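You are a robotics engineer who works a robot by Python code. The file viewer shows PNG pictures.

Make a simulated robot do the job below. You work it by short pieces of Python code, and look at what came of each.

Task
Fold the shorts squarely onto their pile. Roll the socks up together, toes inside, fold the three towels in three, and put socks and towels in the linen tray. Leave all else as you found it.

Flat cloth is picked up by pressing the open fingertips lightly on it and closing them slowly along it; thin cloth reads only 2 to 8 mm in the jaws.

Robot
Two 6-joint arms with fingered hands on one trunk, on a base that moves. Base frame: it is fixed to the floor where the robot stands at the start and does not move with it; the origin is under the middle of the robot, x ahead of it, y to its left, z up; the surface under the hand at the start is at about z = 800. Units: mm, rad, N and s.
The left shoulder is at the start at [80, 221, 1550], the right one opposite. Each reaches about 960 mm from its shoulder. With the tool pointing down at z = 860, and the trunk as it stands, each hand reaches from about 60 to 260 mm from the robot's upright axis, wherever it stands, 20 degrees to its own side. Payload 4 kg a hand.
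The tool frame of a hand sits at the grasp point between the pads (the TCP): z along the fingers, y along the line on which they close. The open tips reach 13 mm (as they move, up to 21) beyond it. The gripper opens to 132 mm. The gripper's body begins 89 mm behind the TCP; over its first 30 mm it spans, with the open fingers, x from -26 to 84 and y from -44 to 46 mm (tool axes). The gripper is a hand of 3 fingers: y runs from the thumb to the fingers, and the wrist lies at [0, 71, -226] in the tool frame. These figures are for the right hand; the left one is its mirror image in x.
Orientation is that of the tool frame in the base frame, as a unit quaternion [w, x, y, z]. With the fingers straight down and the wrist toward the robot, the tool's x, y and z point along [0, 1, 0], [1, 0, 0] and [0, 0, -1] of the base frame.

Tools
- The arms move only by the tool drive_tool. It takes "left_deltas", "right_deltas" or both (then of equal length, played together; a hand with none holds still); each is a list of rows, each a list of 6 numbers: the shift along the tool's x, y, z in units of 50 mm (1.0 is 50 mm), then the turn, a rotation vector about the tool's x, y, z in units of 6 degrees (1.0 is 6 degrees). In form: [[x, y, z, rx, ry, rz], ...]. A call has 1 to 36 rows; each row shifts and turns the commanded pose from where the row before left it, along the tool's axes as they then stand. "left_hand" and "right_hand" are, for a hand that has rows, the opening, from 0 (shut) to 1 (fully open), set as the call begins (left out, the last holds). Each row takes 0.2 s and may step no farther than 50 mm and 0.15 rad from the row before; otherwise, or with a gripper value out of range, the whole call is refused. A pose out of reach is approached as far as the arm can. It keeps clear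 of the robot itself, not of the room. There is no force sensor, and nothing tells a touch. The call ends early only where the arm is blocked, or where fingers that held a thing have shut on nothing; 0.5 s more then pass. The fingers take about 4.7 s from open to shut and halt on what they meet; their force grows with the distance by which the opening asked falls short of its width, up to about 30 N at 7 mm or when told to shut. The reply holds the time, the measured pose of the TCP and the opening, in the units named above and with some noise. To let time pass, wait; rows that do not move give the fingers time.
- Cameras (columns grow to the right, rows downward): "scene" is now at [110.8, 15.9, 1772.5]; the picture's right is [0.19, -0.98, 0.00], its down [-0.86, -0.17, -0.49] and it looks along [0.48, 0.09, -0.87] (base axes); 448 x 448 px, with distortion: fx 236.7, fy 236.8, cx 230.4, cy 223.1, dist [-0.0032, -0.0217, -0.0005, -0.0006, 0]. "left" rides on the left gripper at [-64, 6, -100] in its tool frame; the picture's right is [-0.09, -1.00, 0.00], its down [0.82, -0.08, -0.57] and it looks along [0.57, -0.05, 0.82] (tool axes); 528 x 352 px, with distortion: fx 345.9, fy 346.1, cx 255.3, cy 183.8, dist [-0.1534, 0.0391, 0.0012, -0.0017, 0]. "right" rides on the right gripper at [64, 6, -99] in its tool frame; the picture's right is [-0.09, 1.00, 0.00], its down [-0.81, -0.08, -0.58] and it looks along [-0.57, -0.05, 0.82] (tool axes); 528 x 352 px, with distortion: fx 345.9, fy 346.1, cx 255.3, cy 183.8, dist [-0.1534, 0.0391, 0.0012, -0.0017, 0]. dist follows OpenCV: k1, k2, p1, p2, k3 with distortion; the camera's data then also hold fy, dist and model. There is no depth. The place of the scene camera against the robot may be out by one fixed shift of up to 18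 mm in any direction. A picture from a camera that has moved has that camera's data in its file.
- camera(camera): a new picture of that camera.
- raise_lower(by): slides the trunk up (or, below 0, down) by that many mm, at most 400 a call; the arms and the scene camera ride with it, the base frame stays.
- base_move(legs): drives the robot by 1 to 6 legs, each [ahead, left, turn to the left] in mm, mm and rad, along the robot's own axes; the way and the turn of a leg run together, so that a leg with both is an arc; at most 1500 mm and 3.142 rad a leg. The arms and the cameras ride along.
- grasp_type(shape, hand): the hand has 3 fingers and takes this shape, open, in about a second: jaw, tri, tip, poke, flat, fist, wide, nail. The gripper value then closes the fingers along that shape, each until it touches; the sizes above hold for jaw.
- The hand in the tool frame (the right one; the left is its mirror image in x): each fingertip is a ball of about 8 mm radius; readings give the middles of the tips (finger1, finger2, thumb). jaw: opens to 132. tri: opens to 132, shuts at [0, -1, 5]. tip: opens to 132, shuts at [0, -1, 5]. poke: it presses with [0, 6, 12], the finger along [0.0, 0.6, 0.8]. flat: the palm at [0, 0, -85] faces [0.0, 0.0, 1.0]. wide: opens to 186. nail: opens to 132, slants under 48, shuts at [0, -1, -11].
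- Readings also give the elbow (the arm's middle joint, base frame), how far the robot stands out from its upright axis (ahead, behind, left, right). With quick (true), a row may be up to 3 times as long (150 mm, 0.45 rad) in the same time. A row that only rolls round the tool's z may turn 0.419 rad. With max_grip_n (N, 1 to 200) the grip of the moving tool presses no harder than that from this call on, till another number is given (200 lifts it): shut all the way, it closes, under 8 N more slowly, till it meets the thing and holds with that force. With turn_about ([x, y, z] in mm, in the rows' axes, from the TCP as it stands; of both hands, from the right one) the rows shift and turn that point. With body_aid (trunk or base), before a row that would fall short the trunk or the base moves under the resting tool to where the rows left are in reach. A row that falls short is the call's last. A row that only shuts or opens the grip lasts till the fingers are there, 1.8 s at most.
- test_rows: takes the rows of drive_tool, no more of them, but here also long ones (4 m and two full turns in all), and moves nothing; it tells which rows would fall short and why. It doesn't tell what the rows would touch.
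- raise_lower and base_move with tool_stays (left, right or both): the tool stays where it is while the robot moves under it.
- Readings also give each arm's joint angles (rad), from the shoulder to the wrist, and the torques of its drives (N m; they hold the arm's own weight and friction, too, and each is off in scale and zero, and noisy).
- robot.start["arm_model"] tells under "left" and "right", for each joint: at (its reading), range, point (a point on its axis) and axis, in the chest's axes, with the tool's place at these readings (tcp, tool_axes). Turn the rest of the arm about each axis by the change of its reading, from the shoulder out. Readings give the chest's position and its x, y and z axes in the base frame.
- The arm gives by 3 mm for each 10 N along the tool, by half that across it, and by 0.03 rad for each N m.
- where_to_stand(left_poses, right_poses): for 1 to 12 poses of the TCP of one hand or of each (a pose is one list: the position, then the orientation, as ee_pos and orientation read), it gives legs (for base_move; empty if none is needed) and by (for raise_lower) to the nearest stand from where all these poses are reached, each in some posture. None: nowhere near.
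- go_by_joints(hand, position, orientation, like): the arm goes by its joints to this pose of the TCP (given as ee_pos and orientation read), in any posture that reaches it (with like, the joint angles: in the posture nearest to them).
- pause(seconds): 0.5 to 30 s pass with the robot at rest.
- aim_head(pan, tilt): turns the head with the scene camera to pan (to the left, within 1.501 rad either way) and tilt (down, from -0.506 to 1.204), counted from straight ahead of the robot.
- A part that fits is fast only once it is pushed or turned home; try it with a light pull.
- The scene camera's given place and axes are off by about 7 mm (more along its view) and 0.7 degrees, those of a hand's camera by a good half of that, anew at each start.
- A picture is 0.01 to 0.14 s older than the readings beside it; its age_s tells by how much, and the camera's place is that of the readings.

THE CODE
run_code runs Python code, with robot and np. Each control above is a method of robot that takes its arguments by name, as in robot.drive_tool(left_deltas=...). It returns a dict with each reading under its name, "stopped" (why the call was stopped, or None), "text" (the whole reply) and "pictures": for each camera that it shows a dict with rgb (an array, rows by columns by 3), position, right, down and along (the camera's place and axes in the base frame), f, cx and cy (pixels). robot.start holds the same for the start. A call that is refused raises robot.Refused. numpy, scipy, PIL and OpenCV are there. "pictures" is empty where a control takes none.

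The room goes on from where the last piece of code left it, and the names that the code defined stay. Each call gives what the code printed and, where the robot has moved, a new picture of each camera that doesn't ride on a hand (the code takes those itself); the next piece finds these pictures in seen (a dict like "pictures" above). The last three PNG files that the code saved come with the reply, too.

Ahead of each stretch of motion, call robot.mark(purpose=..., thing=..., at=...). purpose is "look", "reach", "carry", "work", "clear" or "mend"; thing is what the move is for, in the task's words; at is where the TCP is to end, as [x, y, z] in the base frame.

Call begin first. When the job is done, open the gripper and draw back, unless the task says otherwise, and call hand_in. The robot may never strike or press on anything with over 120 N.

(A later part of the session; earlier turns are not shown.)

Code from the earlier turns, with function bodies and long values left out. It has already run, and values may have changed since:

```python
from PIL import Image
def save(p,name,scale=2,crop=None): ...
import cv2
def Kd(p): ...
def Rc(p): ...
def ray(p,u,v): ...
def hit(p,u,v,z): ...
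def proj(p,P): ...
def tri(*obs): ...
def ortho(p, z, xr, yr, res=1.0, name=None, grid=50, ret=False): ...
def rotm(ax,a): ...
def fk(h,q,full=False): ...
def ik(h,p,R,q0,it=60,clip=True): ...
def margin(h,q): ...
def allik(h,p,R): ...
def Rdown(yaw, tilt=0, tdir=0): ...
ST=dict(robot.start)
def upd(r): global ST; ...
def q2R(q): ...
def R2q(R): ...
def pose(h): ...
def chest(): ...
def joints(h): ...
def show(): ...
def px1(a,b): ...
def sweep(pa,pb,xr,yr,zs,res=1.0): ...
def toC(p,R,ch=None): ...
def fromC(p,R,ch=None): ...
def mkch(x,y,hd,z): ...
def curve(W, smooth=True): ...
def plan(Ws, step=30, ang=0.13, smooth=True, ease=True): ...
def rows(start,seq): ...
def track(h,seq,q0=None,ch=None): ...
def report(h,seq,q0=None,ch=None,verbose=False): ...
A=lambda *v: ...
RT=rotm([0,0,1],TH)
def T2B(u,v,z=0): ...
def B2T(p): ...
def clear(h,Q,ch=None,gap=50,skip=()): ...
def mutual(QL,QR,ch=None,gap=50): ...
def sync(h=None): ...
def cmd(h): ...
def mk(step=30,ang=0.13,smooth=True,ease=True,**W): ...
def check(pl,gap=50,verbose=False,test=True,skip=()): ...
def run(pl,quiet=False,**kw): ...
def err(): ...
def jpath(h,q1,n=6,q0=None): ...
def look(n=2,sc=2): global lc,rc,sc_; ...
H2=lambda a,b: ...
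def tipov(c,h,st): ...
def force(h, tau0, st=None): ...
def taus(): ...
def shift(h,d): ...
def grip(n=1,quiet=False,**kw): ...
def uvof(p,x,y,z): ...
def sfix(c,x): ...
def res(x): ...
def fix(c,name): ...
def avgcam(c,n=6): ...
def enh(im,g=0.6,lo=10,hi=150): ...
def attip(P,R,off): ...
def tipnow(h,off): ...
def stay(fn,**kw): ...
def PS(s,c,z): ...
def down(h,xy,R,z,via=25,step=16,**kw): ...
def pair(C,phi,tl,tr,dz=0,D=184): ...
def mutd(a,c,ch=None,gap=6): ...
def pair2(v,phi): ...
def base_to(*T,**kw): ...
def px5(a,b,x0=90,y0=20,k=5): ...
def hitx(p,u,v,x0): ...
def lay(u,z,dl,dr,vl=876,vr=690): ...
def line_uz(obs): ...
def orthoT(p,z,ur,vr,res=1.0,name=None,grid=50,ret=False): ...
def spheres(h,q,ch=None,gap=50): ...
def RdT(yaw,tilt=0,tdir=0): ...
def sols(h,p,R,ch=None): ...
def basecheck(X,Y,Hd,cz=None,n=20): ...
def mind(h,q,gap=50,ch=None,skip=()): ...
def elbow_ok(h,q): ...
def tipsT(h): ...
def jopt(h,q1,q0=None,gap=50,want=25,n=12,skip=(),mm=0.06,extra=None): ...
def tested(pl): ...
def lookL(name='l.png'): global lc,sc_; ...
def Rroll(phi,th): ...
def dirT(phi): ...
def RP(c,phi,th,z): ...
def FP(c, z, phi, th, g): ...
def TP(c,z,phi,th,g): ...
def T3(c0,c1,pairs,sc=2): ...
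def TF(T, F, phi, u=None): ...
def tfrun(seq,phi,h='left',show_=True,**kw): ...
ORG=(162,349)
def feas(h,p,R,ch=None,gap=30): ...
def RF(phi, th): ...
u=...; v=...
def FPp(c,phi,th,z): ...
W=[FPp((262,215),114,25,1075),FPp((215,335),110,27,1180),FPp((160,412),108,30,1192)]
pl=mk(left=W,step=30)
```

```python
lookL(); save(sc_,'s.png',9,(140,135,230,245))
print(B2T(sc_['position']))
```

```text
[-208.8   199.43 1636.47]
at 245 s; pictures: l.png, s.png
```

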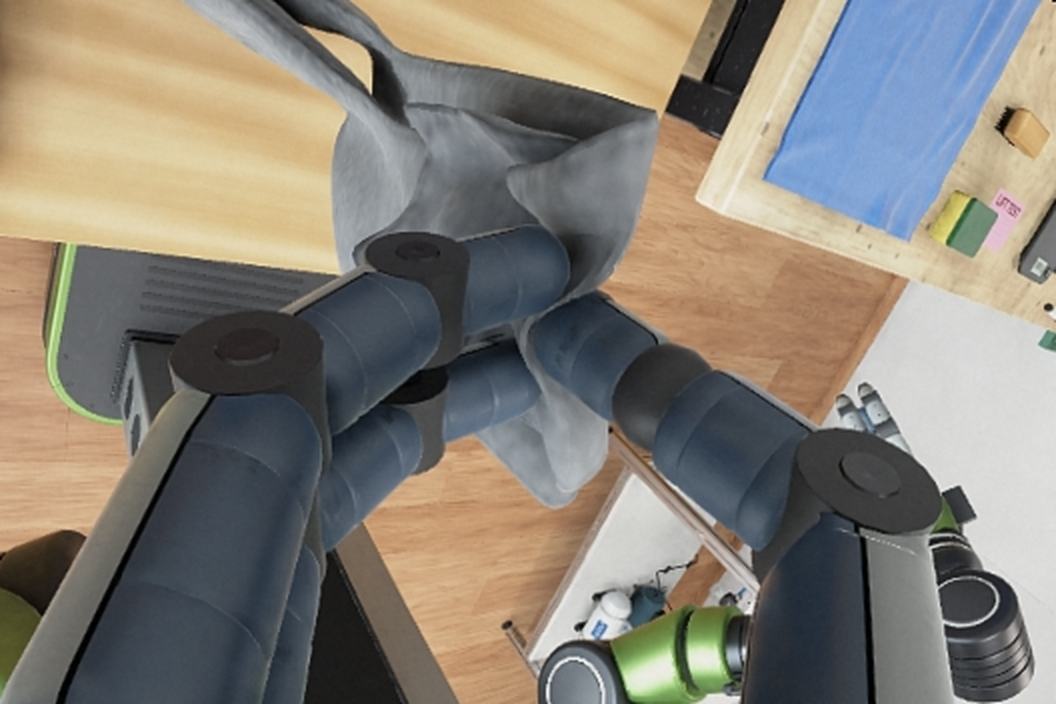

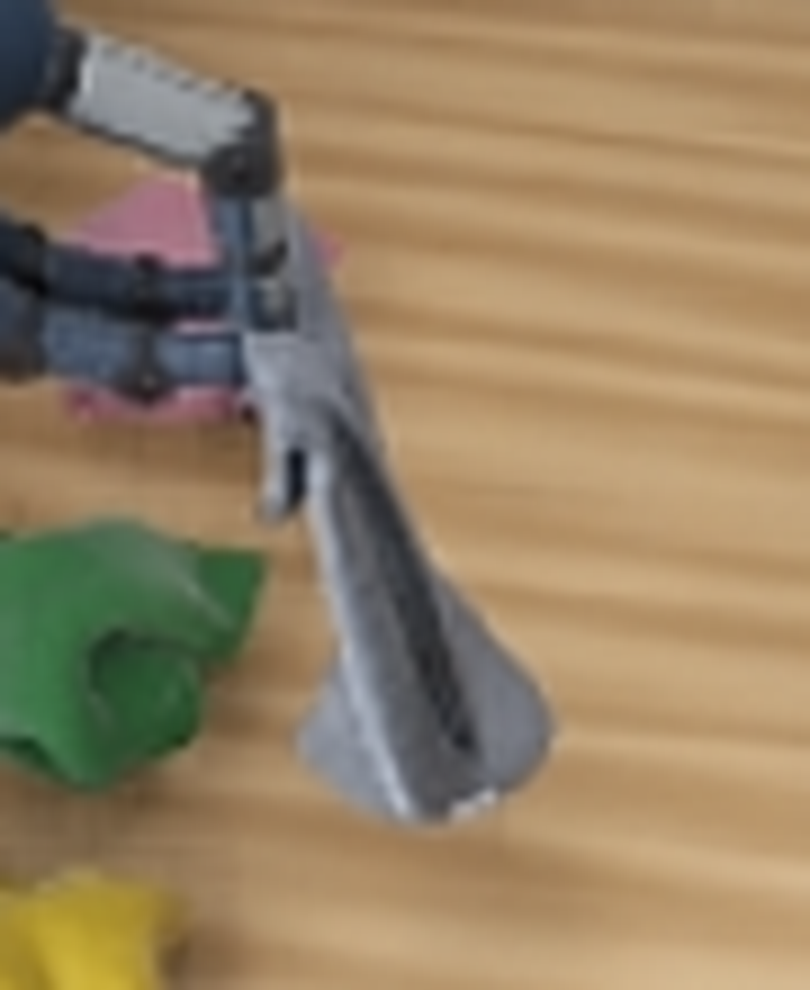

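```python
W=[FPp((168,398),108,30,1152),FPp((200,322),110,28,1085),FPp((240,225),113,26,990),FPp((268,158),115,26,915)]
pl=mk(left=W,step=26); Q=check(pl,gap=10,test=False); assert tested(pl)
robot.mark(purpose='work',thing='socks',at=[float(x) for x in pl['left'][-1][0]])
run(pl)
lookL(); orthoT(sc_,805,(0,500),(0,600),0.6,'o.png',50)
```

```text
left n 17 maxerr 0.0000 minmargin 0.07@0 maxdq 0.07 q_end [-0.19  0.16  1.62  0.93 -1.07  2.11]
  clear left {'shelf': (38, 'fore', 0), 'pile': (35, 'fore', 0)}
  mutual (301, 'elbow', 'elbow', 16)
t 249.0 stopped None base [117.3, -204.0, 0.007] chest [114.7, -202.7, 1414.8]
left [700.3, -207.0, 913.9] gap 5.4 q [-0.2   0.15  1.64  0.92 -1.06  2.11] tau [ 0.2  13.22  8.36  0.73  0.43 -0.04]
right [491.1, -562.9, 1029.3] gap 37.7 q [ 0.22 -0.23  2.52 -0.75 -1.87 -1.66] tau [ 0.25  5.31  6.68 -0.49  0.32  0.44]
   left meas-cmd [-1.64 -1.41 -1.1 ] rot [ 0.58 -0.38 -0.16] tips [[-12.5, -2.6, 4.2], [12.7, -1.1, 3.1], [0.1, -13.8, 1.3]]
   right meas-cmd [ 0.55 -1.87 -0.42] rot [0.15 0.01 0.12] tips [[12.4, 27.1, 4.5], [-11.8, 27.5, 5.2], [0.0, -27.6, 4.1]]
at 249 s; pictures: scene, l.png, o.png
```

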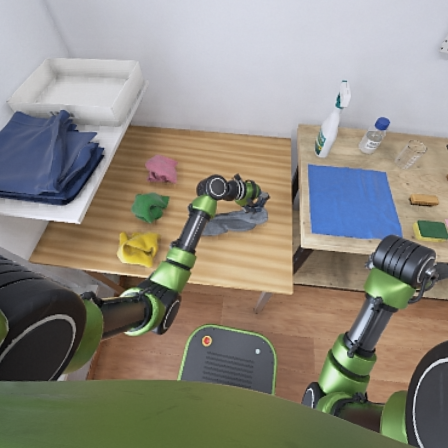

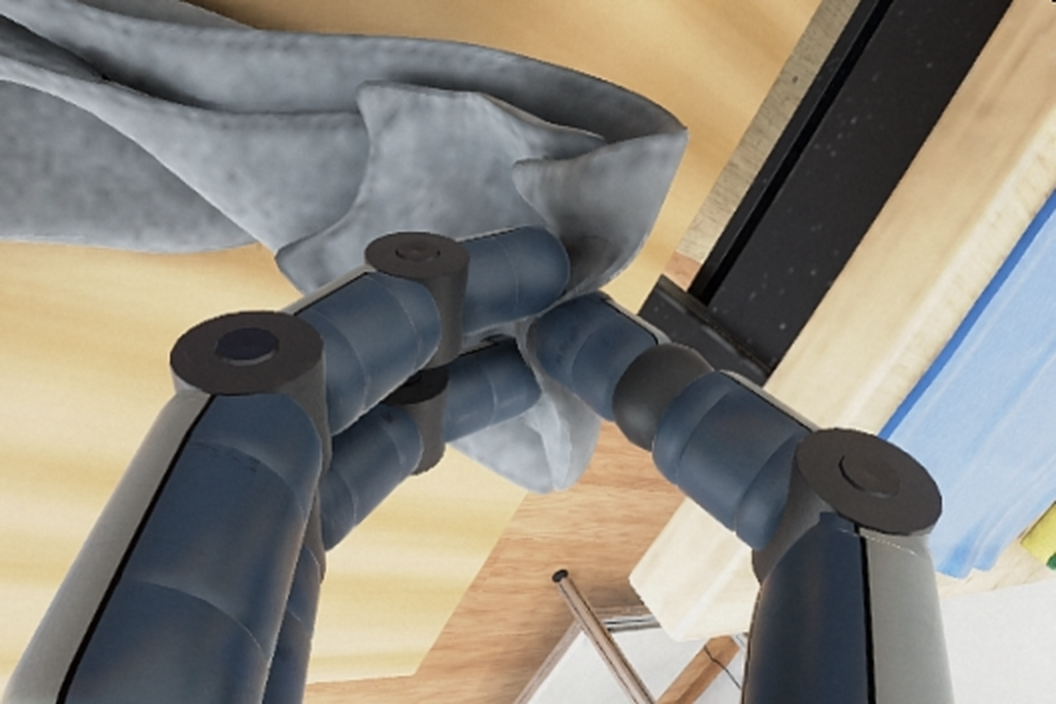

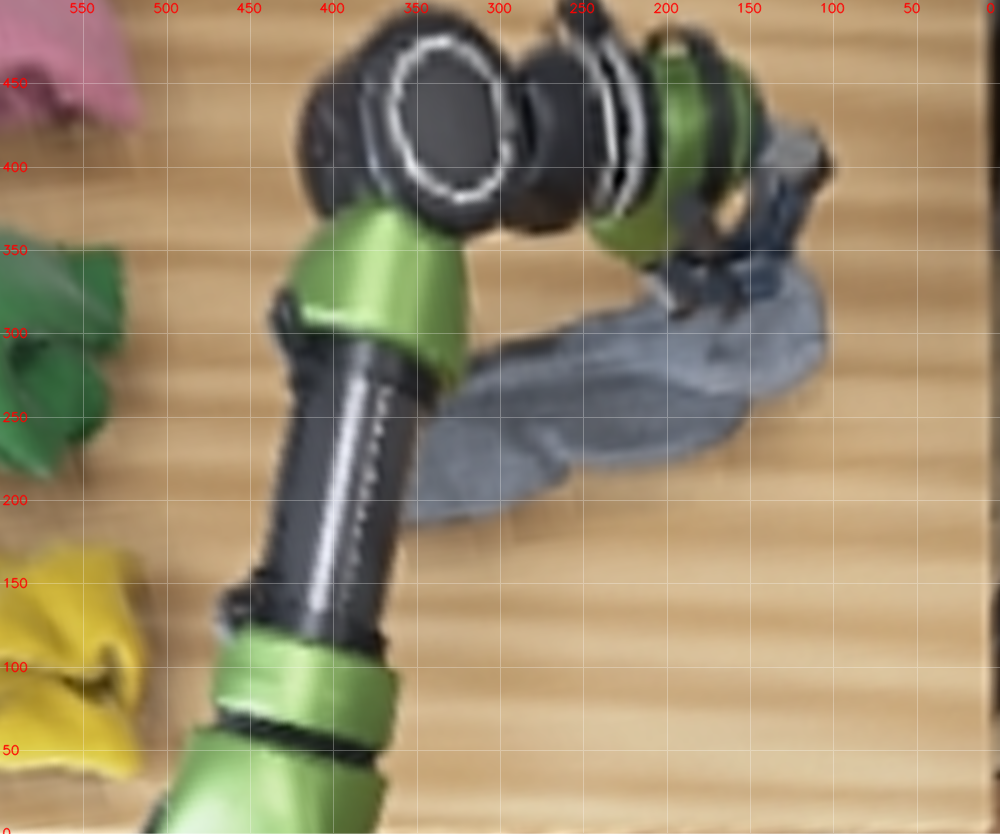

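```python
sc_=avgcam('scene',24); lc=avgcam('left',6)
im=np.asarray(sc_['rgb']).astype(np.float32)[180:245,190:285]
im=cv2.resize(im,None,fx=11,fy=11,interpolation=cv2.INTER_LANCZOS4); bl=cv2.GaussianBlur(im,(0,0),9); im=im+0.9*(im-bl)
Image.fromarray(np.clip((im-50)*1.7,0,255).astype(np.uint8)).save('s.png')
im=np.asarray(lc['rgb']).astype(np.float32)[0:170,0:360]; Image.fromarray(np.clip((cv2.resize(im,None,fx=3.4,fy=3.4,interpolation=cv2.INTER_CUBIC)-50)*1.6,0,255).astype(np.uint8)).save('l.png')
for n,px in {'a':(260,245),'b':(150,250),'c':(0,240),'d':(0,85),'e':(100,80),'f':(360,120),'g':(250,30),'h':(160,0)}.items():
    print(n,[B2T(hit(lc,px[0]/2,px[1]/2,z)).round(0).tolist() for z in(805,825,845)])
```

```text
a [[229.0, 167.0, 805.0], [236.0, 173.0, 825.0], [243.0, 178.0, 845.0]]
b [[218.0, 196.0, 805.0], [227.0, 199.0, 825.0], [235.0, 202.0, 845.0]]
c [[211.0, 234.0, 805.0], [220.0, 233.0, 825.0], [229.0, 232.0, 845.0]]
d [[251.0, 242.0, 805.0], [256.0, 240.0, 825.0], [261.0, 238.0, 845.0]]
e [[260.0, 221.0, 805.0], [264.0, 221.0, 825.0], [269.0, 221.0, 845.0]]
f [[274.0, 153.0, 805.0], [277.0, 160.0, 825.0], [280.0, 167.0, 845.0]]
g [[286.0, 190.0, 805.0], [287.0, 194.0, 825.0], [289.0, 197.0, 845.0]]
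h [[284.0, 213.0, 805.0], [286.0, 214.0, 825.0], [288.0, 215.0, 845.0]]
at 249 s; pictures: s.png, l.png
```

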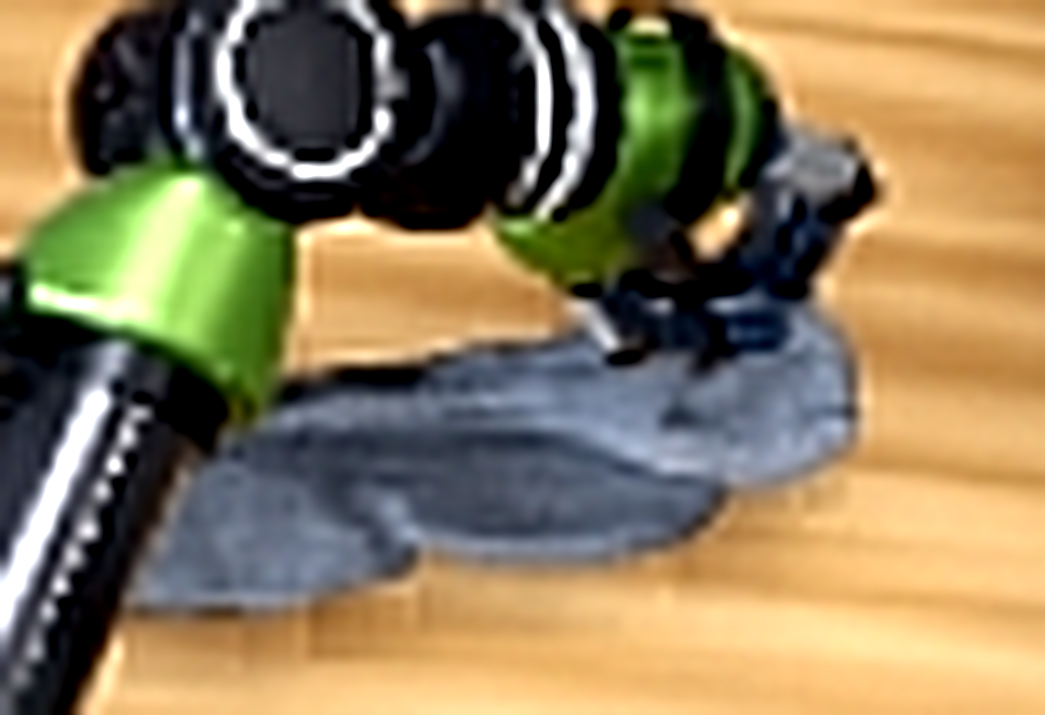

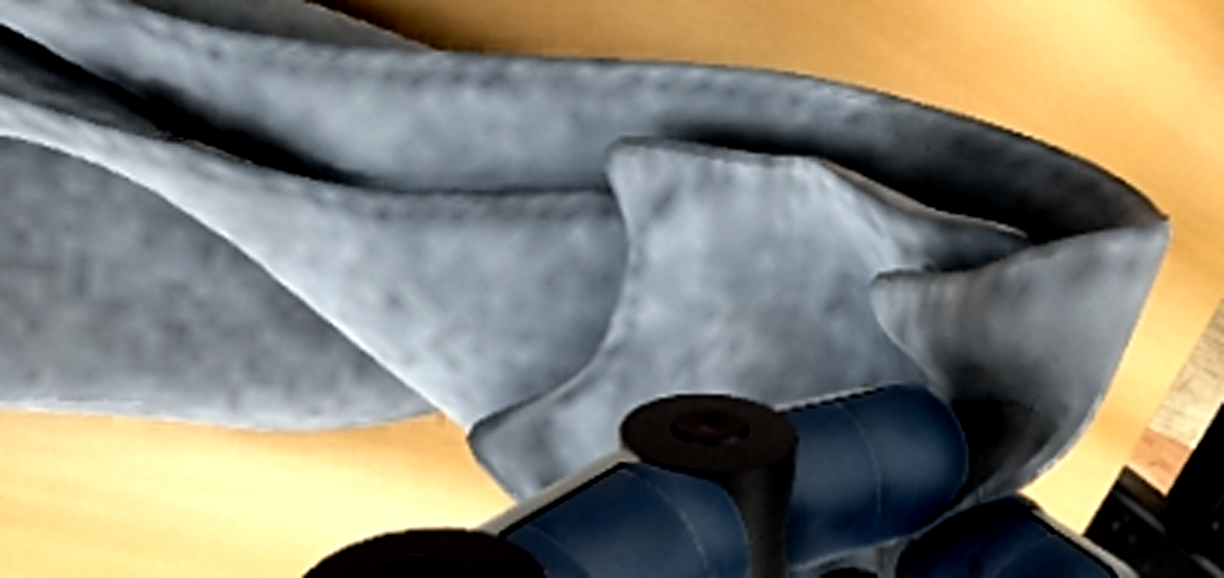

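```python
W=[FPp((295,135),126,26,885),FPp((316,114),134,26,862)]
pl=mk(left=W,step=16); Q=check(pl,gap=10,test=False); assert tested(pl)
run(pl)
lookL(); orthoT(sc_,805,(100,450),(50,500),0.45,'o.png',50)
```

```text
left n 7 maxerr 0.0000 minmargin 0.62@6 maxdq 0.08 q_end [-0.34  0.24  1.37  0.68 -0.6   2.38]
  clear left {'table/tip': (42, 'tip', 6)}
  mutual (287, 'elbow', 'elbow', 6)
t 250.9 stopped None base [117.3, -204.0, 0.007] chest [114.9, -203.1, 1414.8]
left [751.9, -246.5, 861.2] gap 5.4 q [-0.35  0.23  1.38  0.67 -0.6   2.39] tau [-0.7  14.92  8.56  0.25  0.77  0.04]
right [491.2, -563.2, 1029.3] gap 37.7 q [ 0.22 -0.23  2.52 -0.75 -1.87 -1.66] tau [ 0.87  4.83  7.22 -0.47  0.45  0.44]
   left meas-cmd [-0.85 -0.19 -0.8 ] rot [ 0.49  0.04 -0.32] tips [[-12.5, -2.6, 4.2], [12.7, -1.1, 3.1], [0.1, -13.8, 1.3]]
   right meas-cmd [ 0.45 -1.9  -0.29] rot [0.13 0.01 0.11] tips [[12.4, 27.1, 4.5], [-11.8, 27.5, 5.2], [0.0, -27.6, 4.1]]
at 251 s; pictures: scene, l.png, o.png
```

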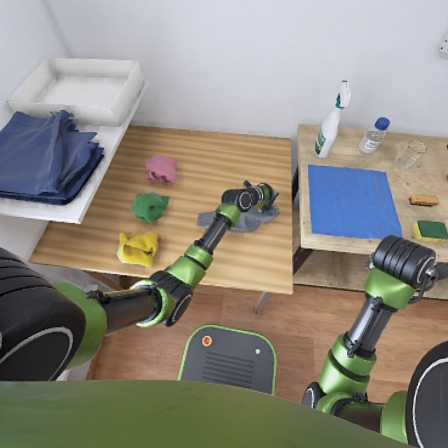

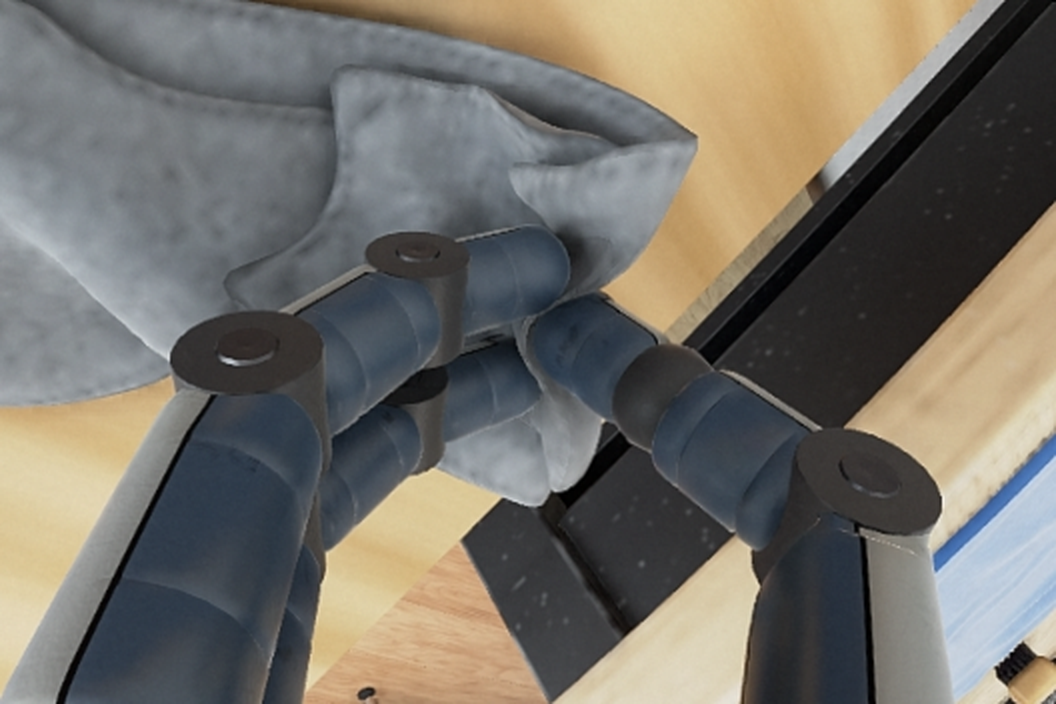

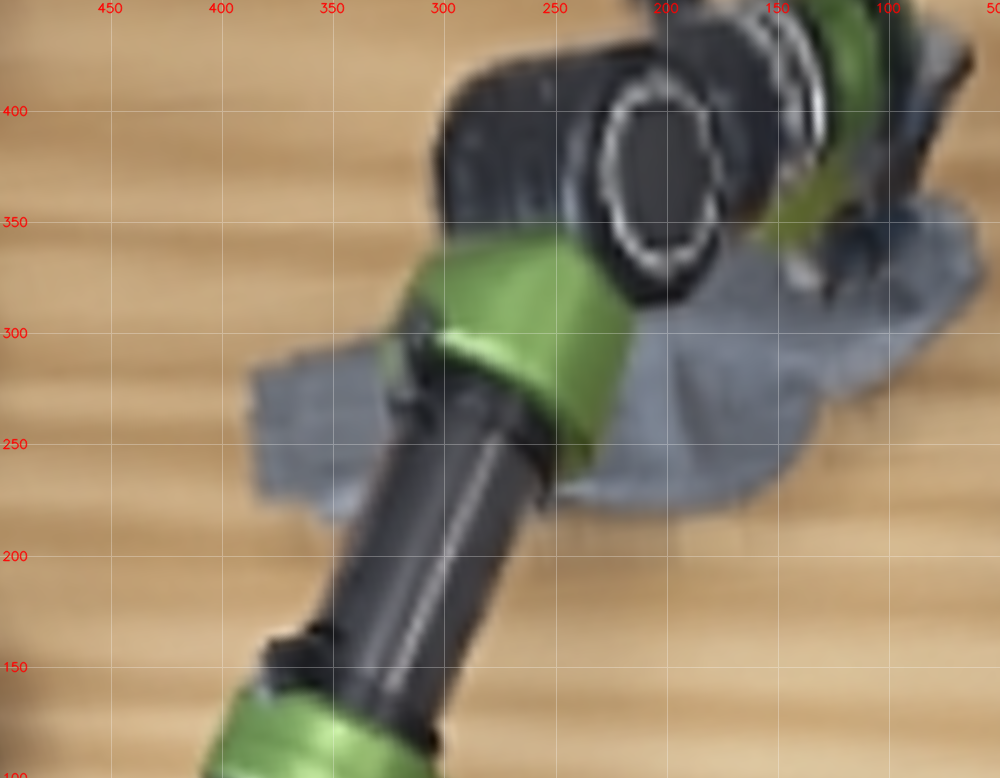

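```python
W=[FPp((300,133),131,34,867),FPp((284,154),126,47,857),FPp((274,168),123,56,836)]
pl=mk(left=W,step=12); Q=check(pl,gap=10,test=False); assert tested(pl)
robot.mark(purpose='work',thing='socks',at=[float(x) for x in pl['left'][-1][0]])
run(pl); print(tipsT('left'))
lookL(); orthoT(sc_,805,(100,450),(50,500),0.45,'o.png',50)
```

```text
left n 8 maxerr 0.0002 minmargin 0.69@0 maxdq 0.26 q_end [-0.09  0.08  1.18  1.96 -0.93  1.09]
  clear left {'table/tip': (12, 'tip', 7), 'table': (14, 'hand4', 7)}
  mutual (288, 'elbow', 'elbow', 0)
t 253.2 stopped None base [117.3, -204.0, 0.007] chest [114.5, -202.5, 1414.8]
left [706.9, -194.9, 835.9] gap 5.1 q [-0.09  0.07  1.19  1.95 -0.93  1.09] tau [ 0.16 10.67  7.63  0.76 -0.5  -0.06]
right [491.2, -562.8, 1029.5] gap 37.7 q [ 0.22 -0.23  2.52 -0.75 -1.87 -1.66] tau [ 0.54  4.47  7.59 -0.42  0.38  0.5 ]
   left meas-cmd [-0.36  0.31 -0.1 ] rot [ 0.3  -0.24  0.06] tips [[-12.5, -2.6, 4.2], [12.7, -1.1, 3.1], [0.1, -13.8, 1.3]]
   right meas-cmd [ 0.74 -1.95 -0.35] rot [0.15 0.03 0.11] tips [[12.4, 27.1, 4.5], [-11.8, 27.5, 5.2], [0.0, -27.6, 4.1]]
[[286.8 171.  835.8]
 [264.8 158.7 835. ]
 [278.3 160.9 846.6]]
at 254 s; pictures: scene, l.png, o.png
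```

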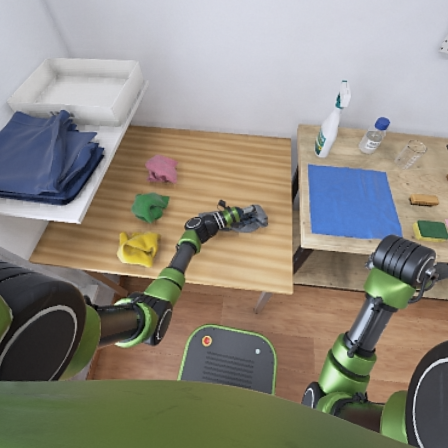

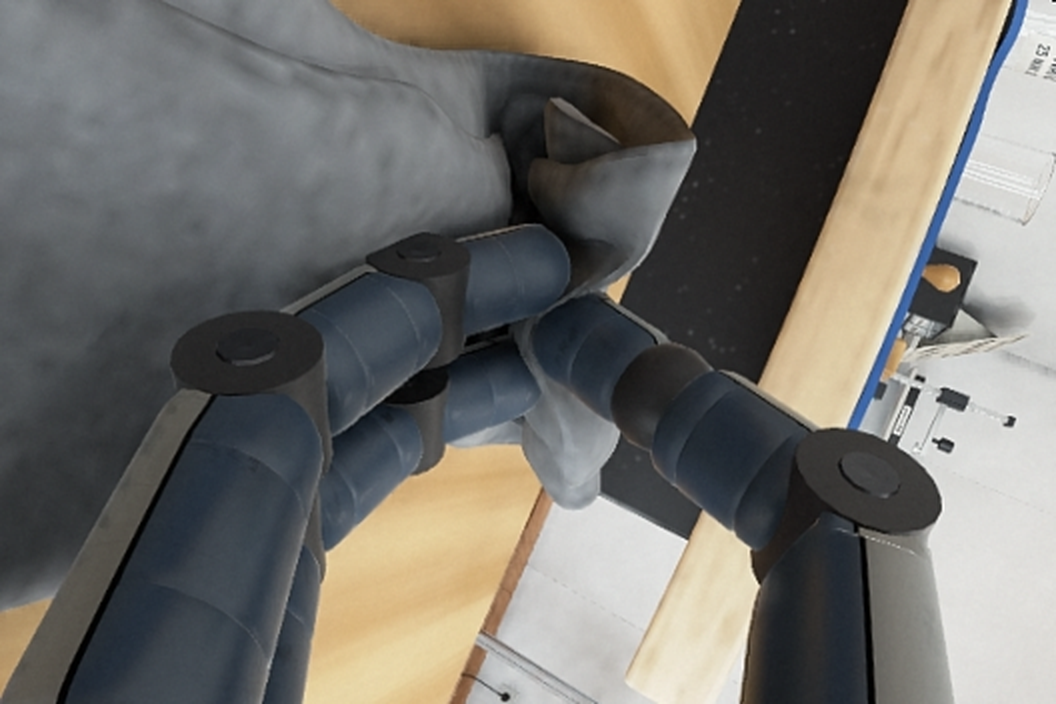

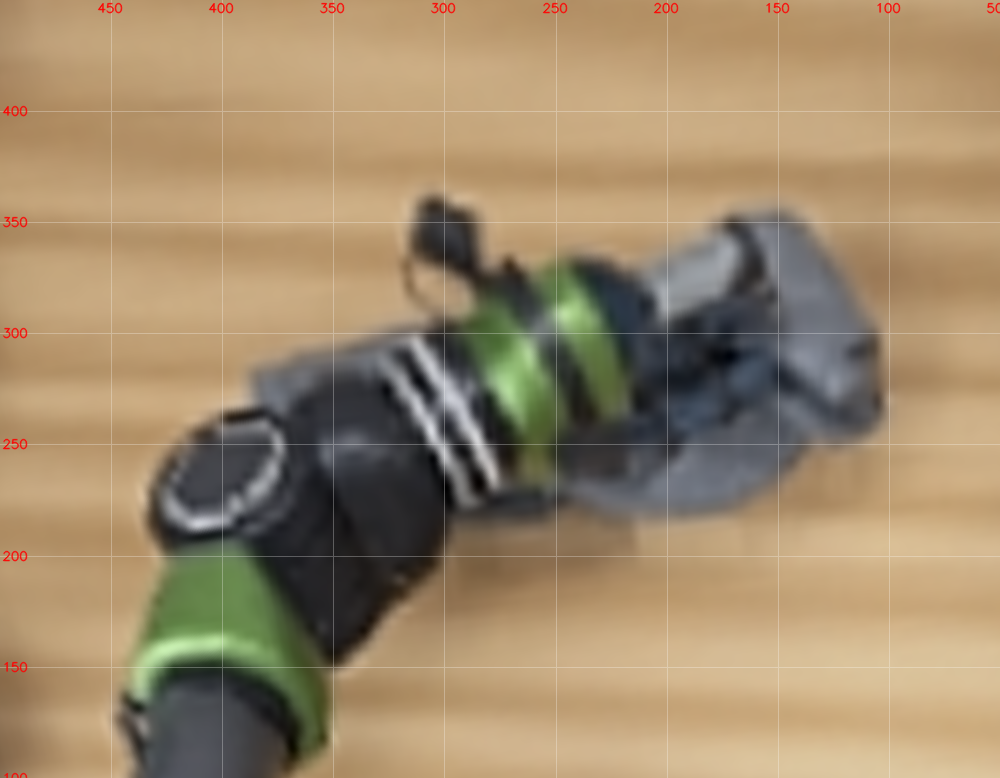

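```python
def TPf(c,z,phi,th,g):
    R=RF(phi,th); return (T2B(c[0],c[1],z)-R@A(0,-g/2-9,4),R)
def FPf(c,z,phi,th,g):
    R=RF(phi,th); return (T2B(c[0],c[1],z)-R@A(0,g/2+8,5),R)
e=A(np.cos(np.radians(123)),np.sin(np.radians(123)),0)[:2]; c0=np.array([278.3,160.9])
seq=[(0,844,49,9),(-1,843,42,14),(-2,842,34,19),(-3,839,26,24),(-4,835,18,28),(-5,830,10,28),(-6,826,2,28)]
Ps=[TPf(c0+e*s,z,123,th,g) for s,z,th,g in seq]
pl={'left':Ps}; check(pl,gap=28,test=False); assert tested(pl)
run(pl,left_hand=28/132); print(tipsT('left'))
lookL()
for th in(-20,-30):
    for dx,dy in((0,0),(50,0),(70,0)):
        print(th,dx,dy,feas('left',T2B(305,130,828),RF(123,th),mkch(114.5+dx,-202.5+dy,0.4,1415)))
```

```text
left n 7 maxerr 0.0002 minmargin 0.60@6 maxdq 0.27 q_end [-0.3   0.29  1.36  0.47 -1.06  2.41]
  clear left {'table/tip': (7, 'tip', 1), 'table': (19, 'hand3', 0)}
  mutual (294, 'elbow', 'elbow', 6)
t 255.5 stopped None base [117.3, -204.0, 0.007] chest [114.8, -203.0, 1414.8]
left [700.8, -188.3, 829.0] gap 28.6 q [-0.31  0.27  1.38  0.46 -1.06  2.41] tau [-0.63 14.75  7.84  0.17  0.29  0.03]
right [491.0, -563.1, 1029.4] gap 37.7 q [ 0.22 -0.23  2.52 -0.75 -1.87 -1.66] tau [ 1.14  4.41  7.43 -0.41  0.36  0.54]
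   left meas-cmd [-0.97 -0.   -0.19] rot [ 0.19 -0.36 -0.18] tips [[-12.4, 24.5, 5.1], [12.8, 22.9, 4.6], [-0.9, -23.0, 3.4]]
   right meas-cmd [ 0.31 -1.86 -0.26] rot [0.14 0.01 0.11] tips [[12.4, 27.1, 4.5], [-11.8, 27.5, 5.2], [0.0, -27.6, 4.1]]
[[265.3 202.5 823.1]
 [245.  187.5 823.5]
 [281.3 156.4 826.4]]
-20 0 0 (0.42, 5, array([-0.44,  0.76,  0.6 ,  0.19, -1.06,  2.58]))
-20 50 0 (0.35, 5, array([-0.48,  0.55,  0.98,  0.16, -1.22,  2.65]))
-20 70 0 (0.33, 5, array([-0.49,  0.49,  1.08,  0.16, -1.26,  2.68]))
-30 0 0 None
-30 50 0 (0.31, 2, array([-0.51,  0.72,  0.66,  0.08, -1.22,  2.69]))
-30 70 0 (0.29, 2, array([-0.52,  0.63,  0.82,  0.07, -1.29,  2.72]))
at 256 s; pictures: scene, l.png
```

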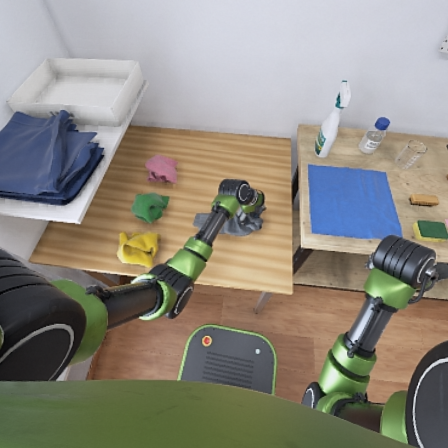

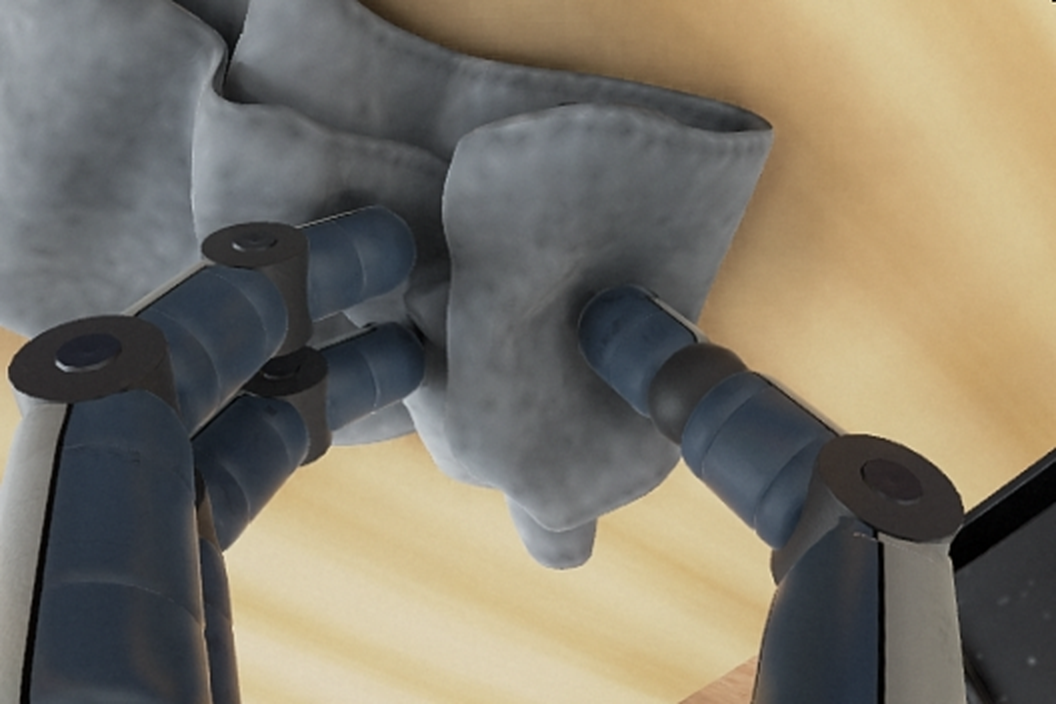

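```python
lcA=lc
P=TPf(c0+e*(-8),848,123,-8,32)
pl=mk(left=[P],step=8); 
robot.mark(purpose='reach',thing='socks',at=[float(x) for x in P[0]])
run(pl,left_hand=32/132,quiet=True); print(tipsT('left'))
lookL(); orthoT(sc_,805,(100,450),(50,500),0.45,'o.png',50)
```

```text
[[265.5 201.8 854. ]
 [244.7 188.3 854.2]
 [281.9 154.  848.3]]
at 257 s; pictures: scene, l.png, o.png
```

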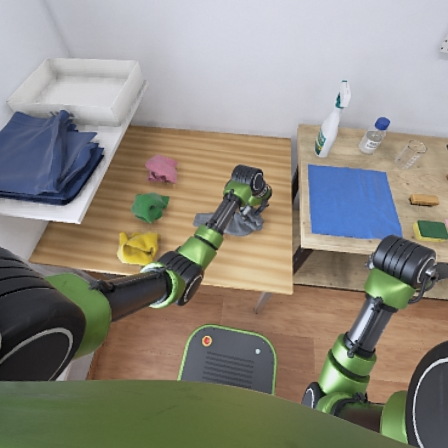

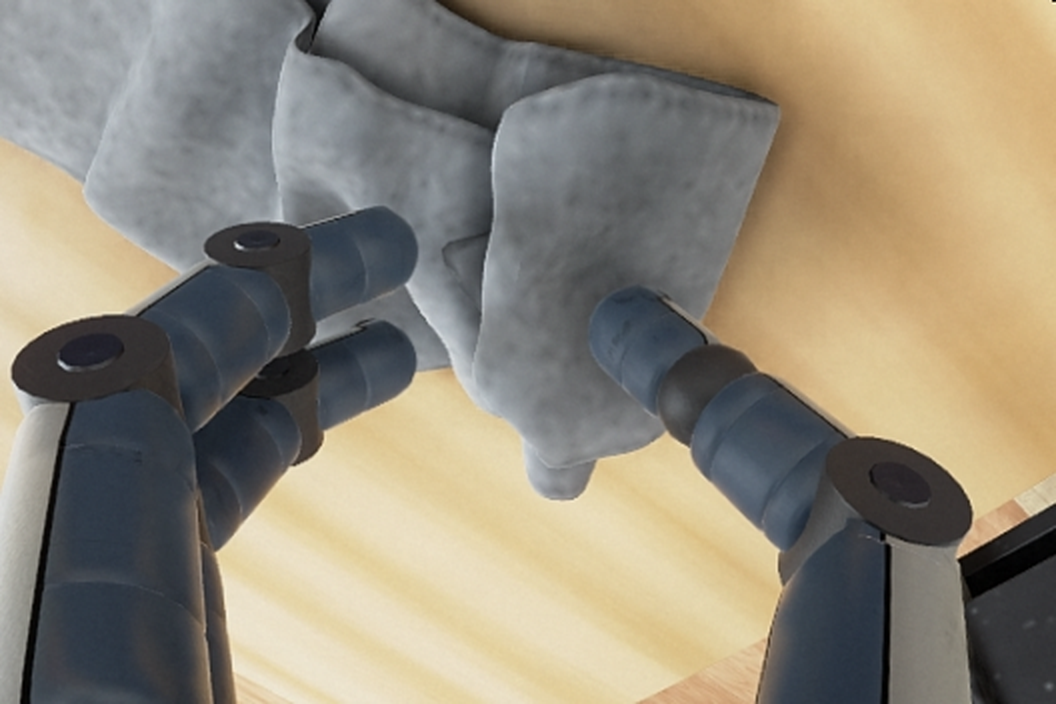

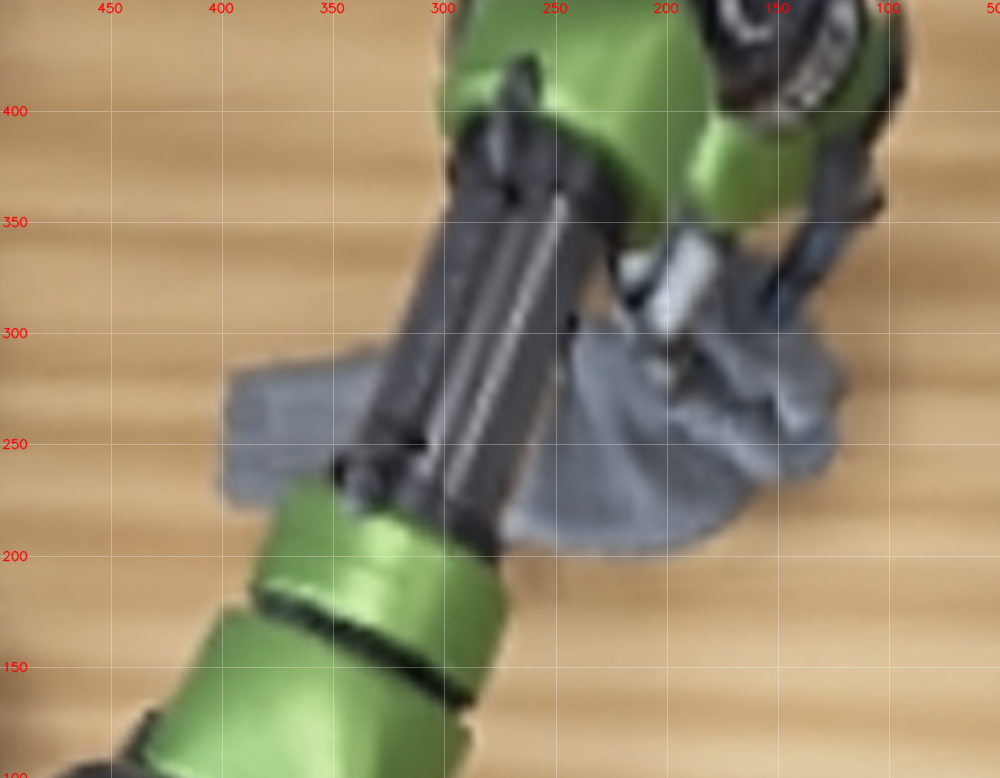

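```python
T3(lcA,lc,{'rearFar':((772,128),(779,104)),'frontFar':((462,137),(508,108)),'bump':((560,568),(562,499)),'nearCorner':((552,530),(552,468)),'pleat':((226,50),(305,22))})
def orthoR(p,z,c,phi,sr,tr,res=0.2,name='o.png',grid=20):
    # frame: origin c (table), first axis t (to the right of heading), second axis s (heading); picture shows s to the left, t up
    Rz=RT@rotm([0,0,1],np.radians(phi-90)); q=dict(p); o=T2B(c[0],c[1],0)
    q['position']=(np.array(p['position'])-o)@Rz
    for k in('right','down','along'): q[k]=np.array(p[k])@Rz
    return ortho(q,z,tr,sr,res,name,grid,False)
orthoR(lc,822,(282,154),123,(-60,140),(-80,70))
```

```text
rearFar [323.2 150.5 802.9] [0.8, 0.8]
frontFar [281.7 193.5 791.9] [0.1, 0.1]
bump [224.1 123.4 828. ] [0.3, 0.3]
nearCorner [229.4 130.8 824.9] [1.2, 1.2]
pleat [282.1 232.6 831.9] [0.5, 0.5]
at 257 s; pictures: o.png
```

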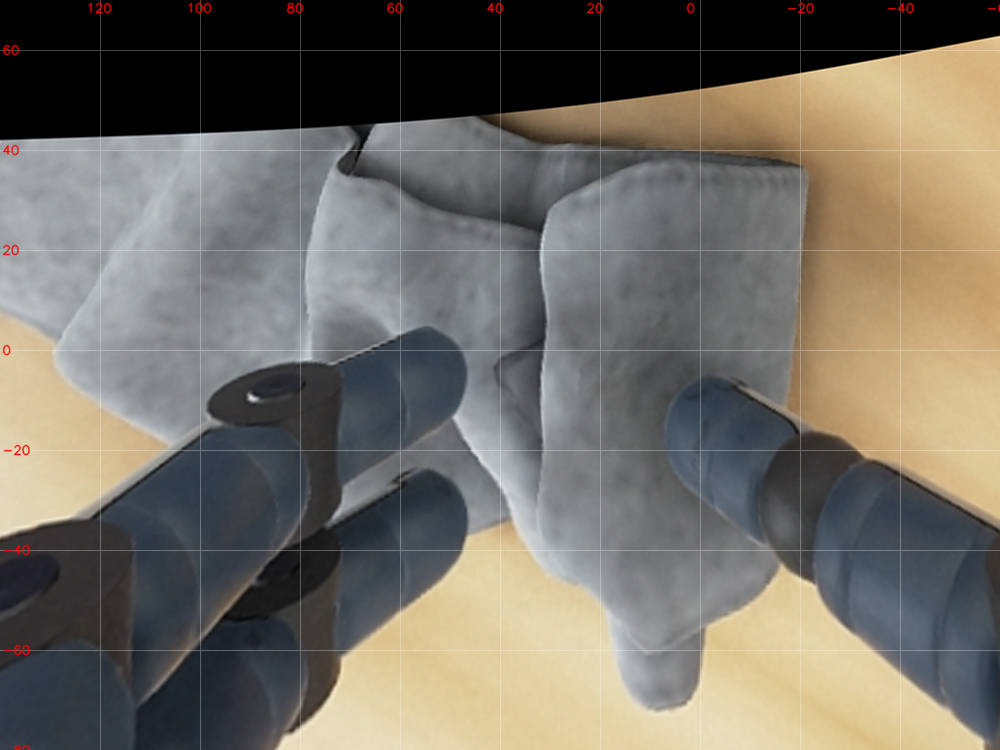

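```python
def TFf(T,F,phi,t=0):
    # fingers in front. T,F=(s,z) of thumb / finger ball centres
    ds=F[0]-T[0]; dz=T[1]-F[1]; d=np.hypot(ds,dz); g=max(d-17,0); th=np.degrees(np.arctan2(dz,ds))-np.degrees(np.arctan2(1.0,d))
    a=np.radians(phi); c=np.array(ORG)+np.array([np.cos(a),np.sin(a)])*F[0]+np.array([np.sin(a),-np.cos(a)])*t
    return FPf(c,F[1],phi,th,g),g/132,th
ORG=(282,154); ph=123
Pa=TFf((-38,838),(11,849),ph,-5); Pb=TFf((-35,809),(12,823),ph,-5); print(Pa[1:],Pb[1:])
pl=mk(left=[Pa[0],Pb[0]],step=14); check(pl,gap=32,test=False); assert tested(pl)
robot.mark(purpose='reach',thing='socks',at=[float(x) for x in Pb[0][0]])
run(pl); print(tipsT('left')); lcA=lc
lookL()
```

```text
(np.float64(0.251663016045143), np.float64(-13.793312339412678)) (np.float64(0.2427333283405827), np.float64(-17.75550549263315))
left n 6 maxerr 0.0000 minmargin 0.41@3 maxdq 0.12 q_end [-0.43  0.61  0.86  0.2  -1.13  2.58]
  clear left {'table/tip': (-2, 'tip', 5), 'table': (35, 'hand5', 5)}
  mutual (265, 'fore', 'wrist', 5)
t 259.0 stopped None base [117.3, -204.0, 0.007] chest [114.8, -203.4, 1414.8]
left [719.7, -222.9, 821.8] gap 31.6 q [-0.44  0.6   0.89  0.19 -1.14  2.6 ] tau [-0.37 17.36  6.08 -0.06 -0.17  0.03]
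right [490.8, -563.5, 1029.2] gap 37.7 q [ 0.22 -0.24  2.52 -0.75 -1.87 -1.66] tau [ 0.71  5.26  6.96 -0.51  0.32  0.54]
   left meas-cmd [ 0.1  -1.33  1.36] rot [ 0.42 -0.32  0.06] tips [[-12.4, 24.5, 5.1], [12.4, 24.6, 4.8], [-0.1, -24.8, 3.7]]
   right meas-cmd [ 0.19 -1.9  -0.35] rot [0.12 0.01 0.13] tips [[12.4, 27.1, 4.5], [-11.8, 27.5, 5.2], [0.0, -27.6, 4.1]]
[[281.4 167.2 824.6]
 [260.6 153.6 824.7]
 [297.  120.8 810.7]]
at 259 s; pictures: scene, l.png
```

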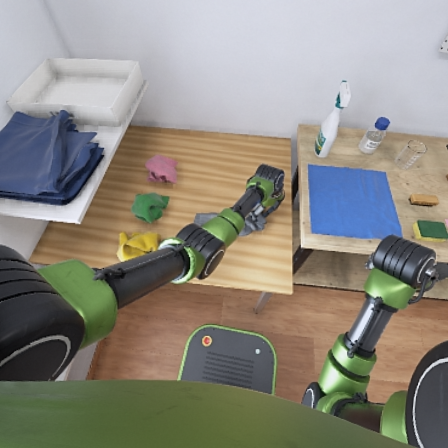

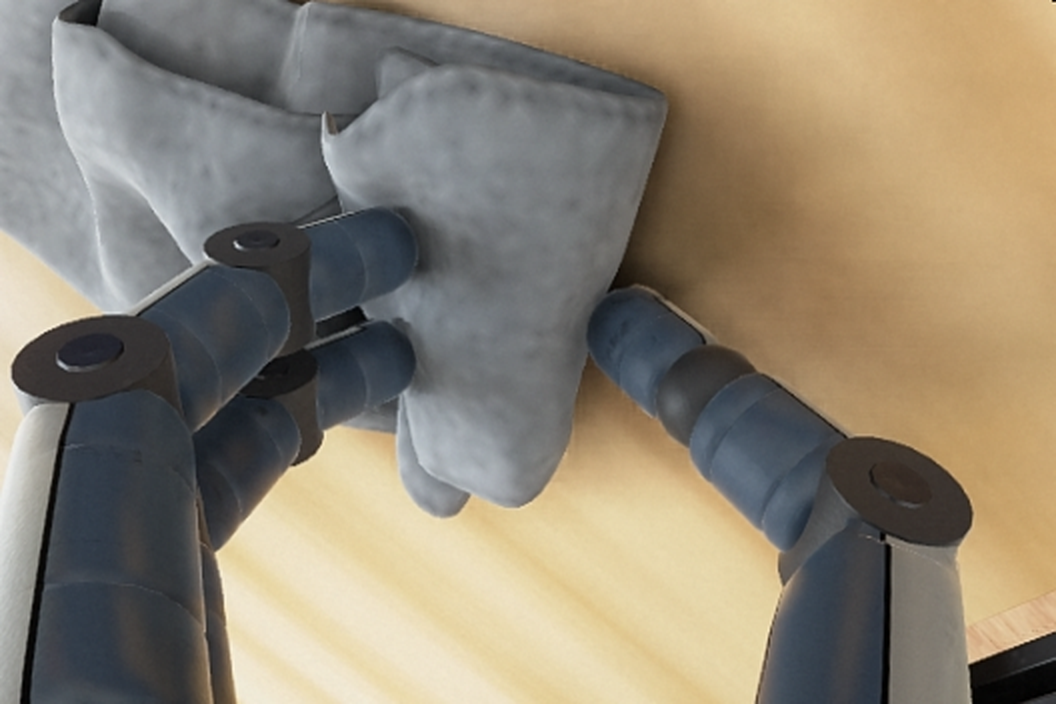

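```python
def tfr(seq,phi,t=0,hand=None,quiet=True):
    Ps=[TFf(T,F,phi,t) for T,F in seq]
    run({'left':[p[0] for p in Ps]},quiet=quiet,left_hand=float(Ps[-1][1]) if hand is None else hand); print(tipsT('left'),ST['left_finger_gap'])
robot.mark(purpose='work',thing='socks',at=[float(x) for x in TFf((-18,809),(12,823.5),ph,-5)[0][0]])
tfr([((-29,808.5),(12,823.3)),((-23,808.5),(12,823.3)),((-18,808.8),(12,823.5))],ph,-5)
lookL()
```

```text
[[284.6 163.  823.4]
 [263.8 149.4 822.2]
 [283.7 139.9 815.9]] 16.0
at 260 s; pictures: scene, l.png
```

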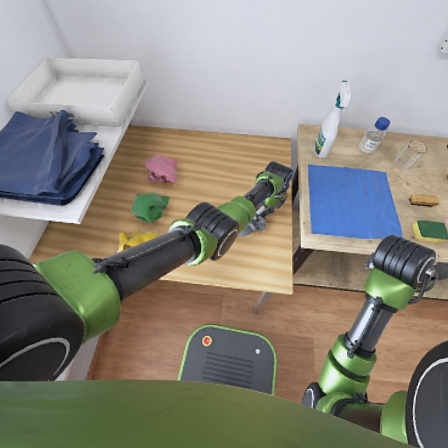

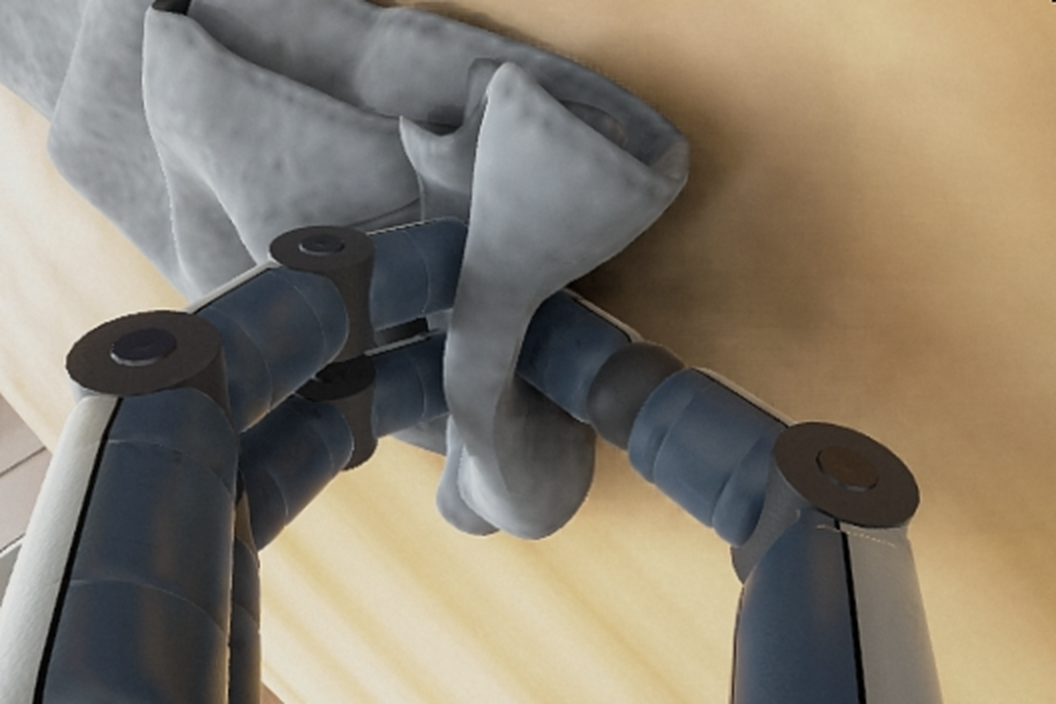

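```python
grip(1,left=0.0,quiet=True); print(B2T(pose('left')[0]),ST['left_finger_gap'],tipsT('left'))
W=[FPp((273,158),121,-2,842),FPp((265,177),114,24,858),FPp((258,199),106,45,857),FPp((255,213),101,57,844)]
pl=mk(left=W,step=14,ang=0.135); Q=check(pl,gap=10,test=False); assert tested(pl)
robot.mark(purpose='work',thing='socks',at=[float(x) for x in pl['left'][-1][0]])
run(pl); print(tipsT('left'))
lookL(); orthoT(sc_,805,(100,450),(50,500),0.45,'o.png',50)
```

```text
[279.84 146.78 820.  ] 12.9 [[284.2 163.3 821.7]
 [264.  149.  822.4]
 [283.9 140.4 815.1]]
left n 13 maxerr 0.0002 minmargin 0.39@0 maxdq 0.25 q_end [ 0.11  0.26  0.96  1.74 -1.48  1.2 ]
  clear left {'table/tip': (4, 'tip', 0), 'table': (21, 'hand4', 12), 'towels': (49, 'wrist', 12)}
  mutual (251, 'elbow', 'wrist', 0)
t 264.2 stopped None base [117.3, -204.0, 0.007] chest [114.5, -202.4, 1414.8]
left [684.3, -151.3, 843.5] gap 11.9 q [ 0.11  0.24  0.99  1.73 -1.47  1.21] tau [ 0.26 12.67  7.58  0.84 -0.42  0.03]
right [490.9, -562.7, 1029.6] gap 37.7 q [ 0.22 -0.23  2.52 -0.75 -1.87 -1.66] tau [-0.24  4.77  8.02 -0.42  0.38  0.53]
   left meas-cmd [-1.02  0.27 -0.5 ] rot [ 0.67 -0.03  0.17] tips [[-12.1, 10.2, 2.8], [12.2, 7.6, 2.9], [0.3, -10.4, 1.0]]
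   right meas-cmd [ 0.44 -1.93 -0.26] rot [0.16 0.03 0.11] tips [[12.4, 27.1, 4.5], [-11.8, 27.5, 5.2], [0.0, -27.6, 4.1]]
[[265.3 218.9 833.5]
 [241.7 212.7 835.5]
 [255.  206.8 851.6]]
at 264 s; pictures: scene, l.png, o.png
```

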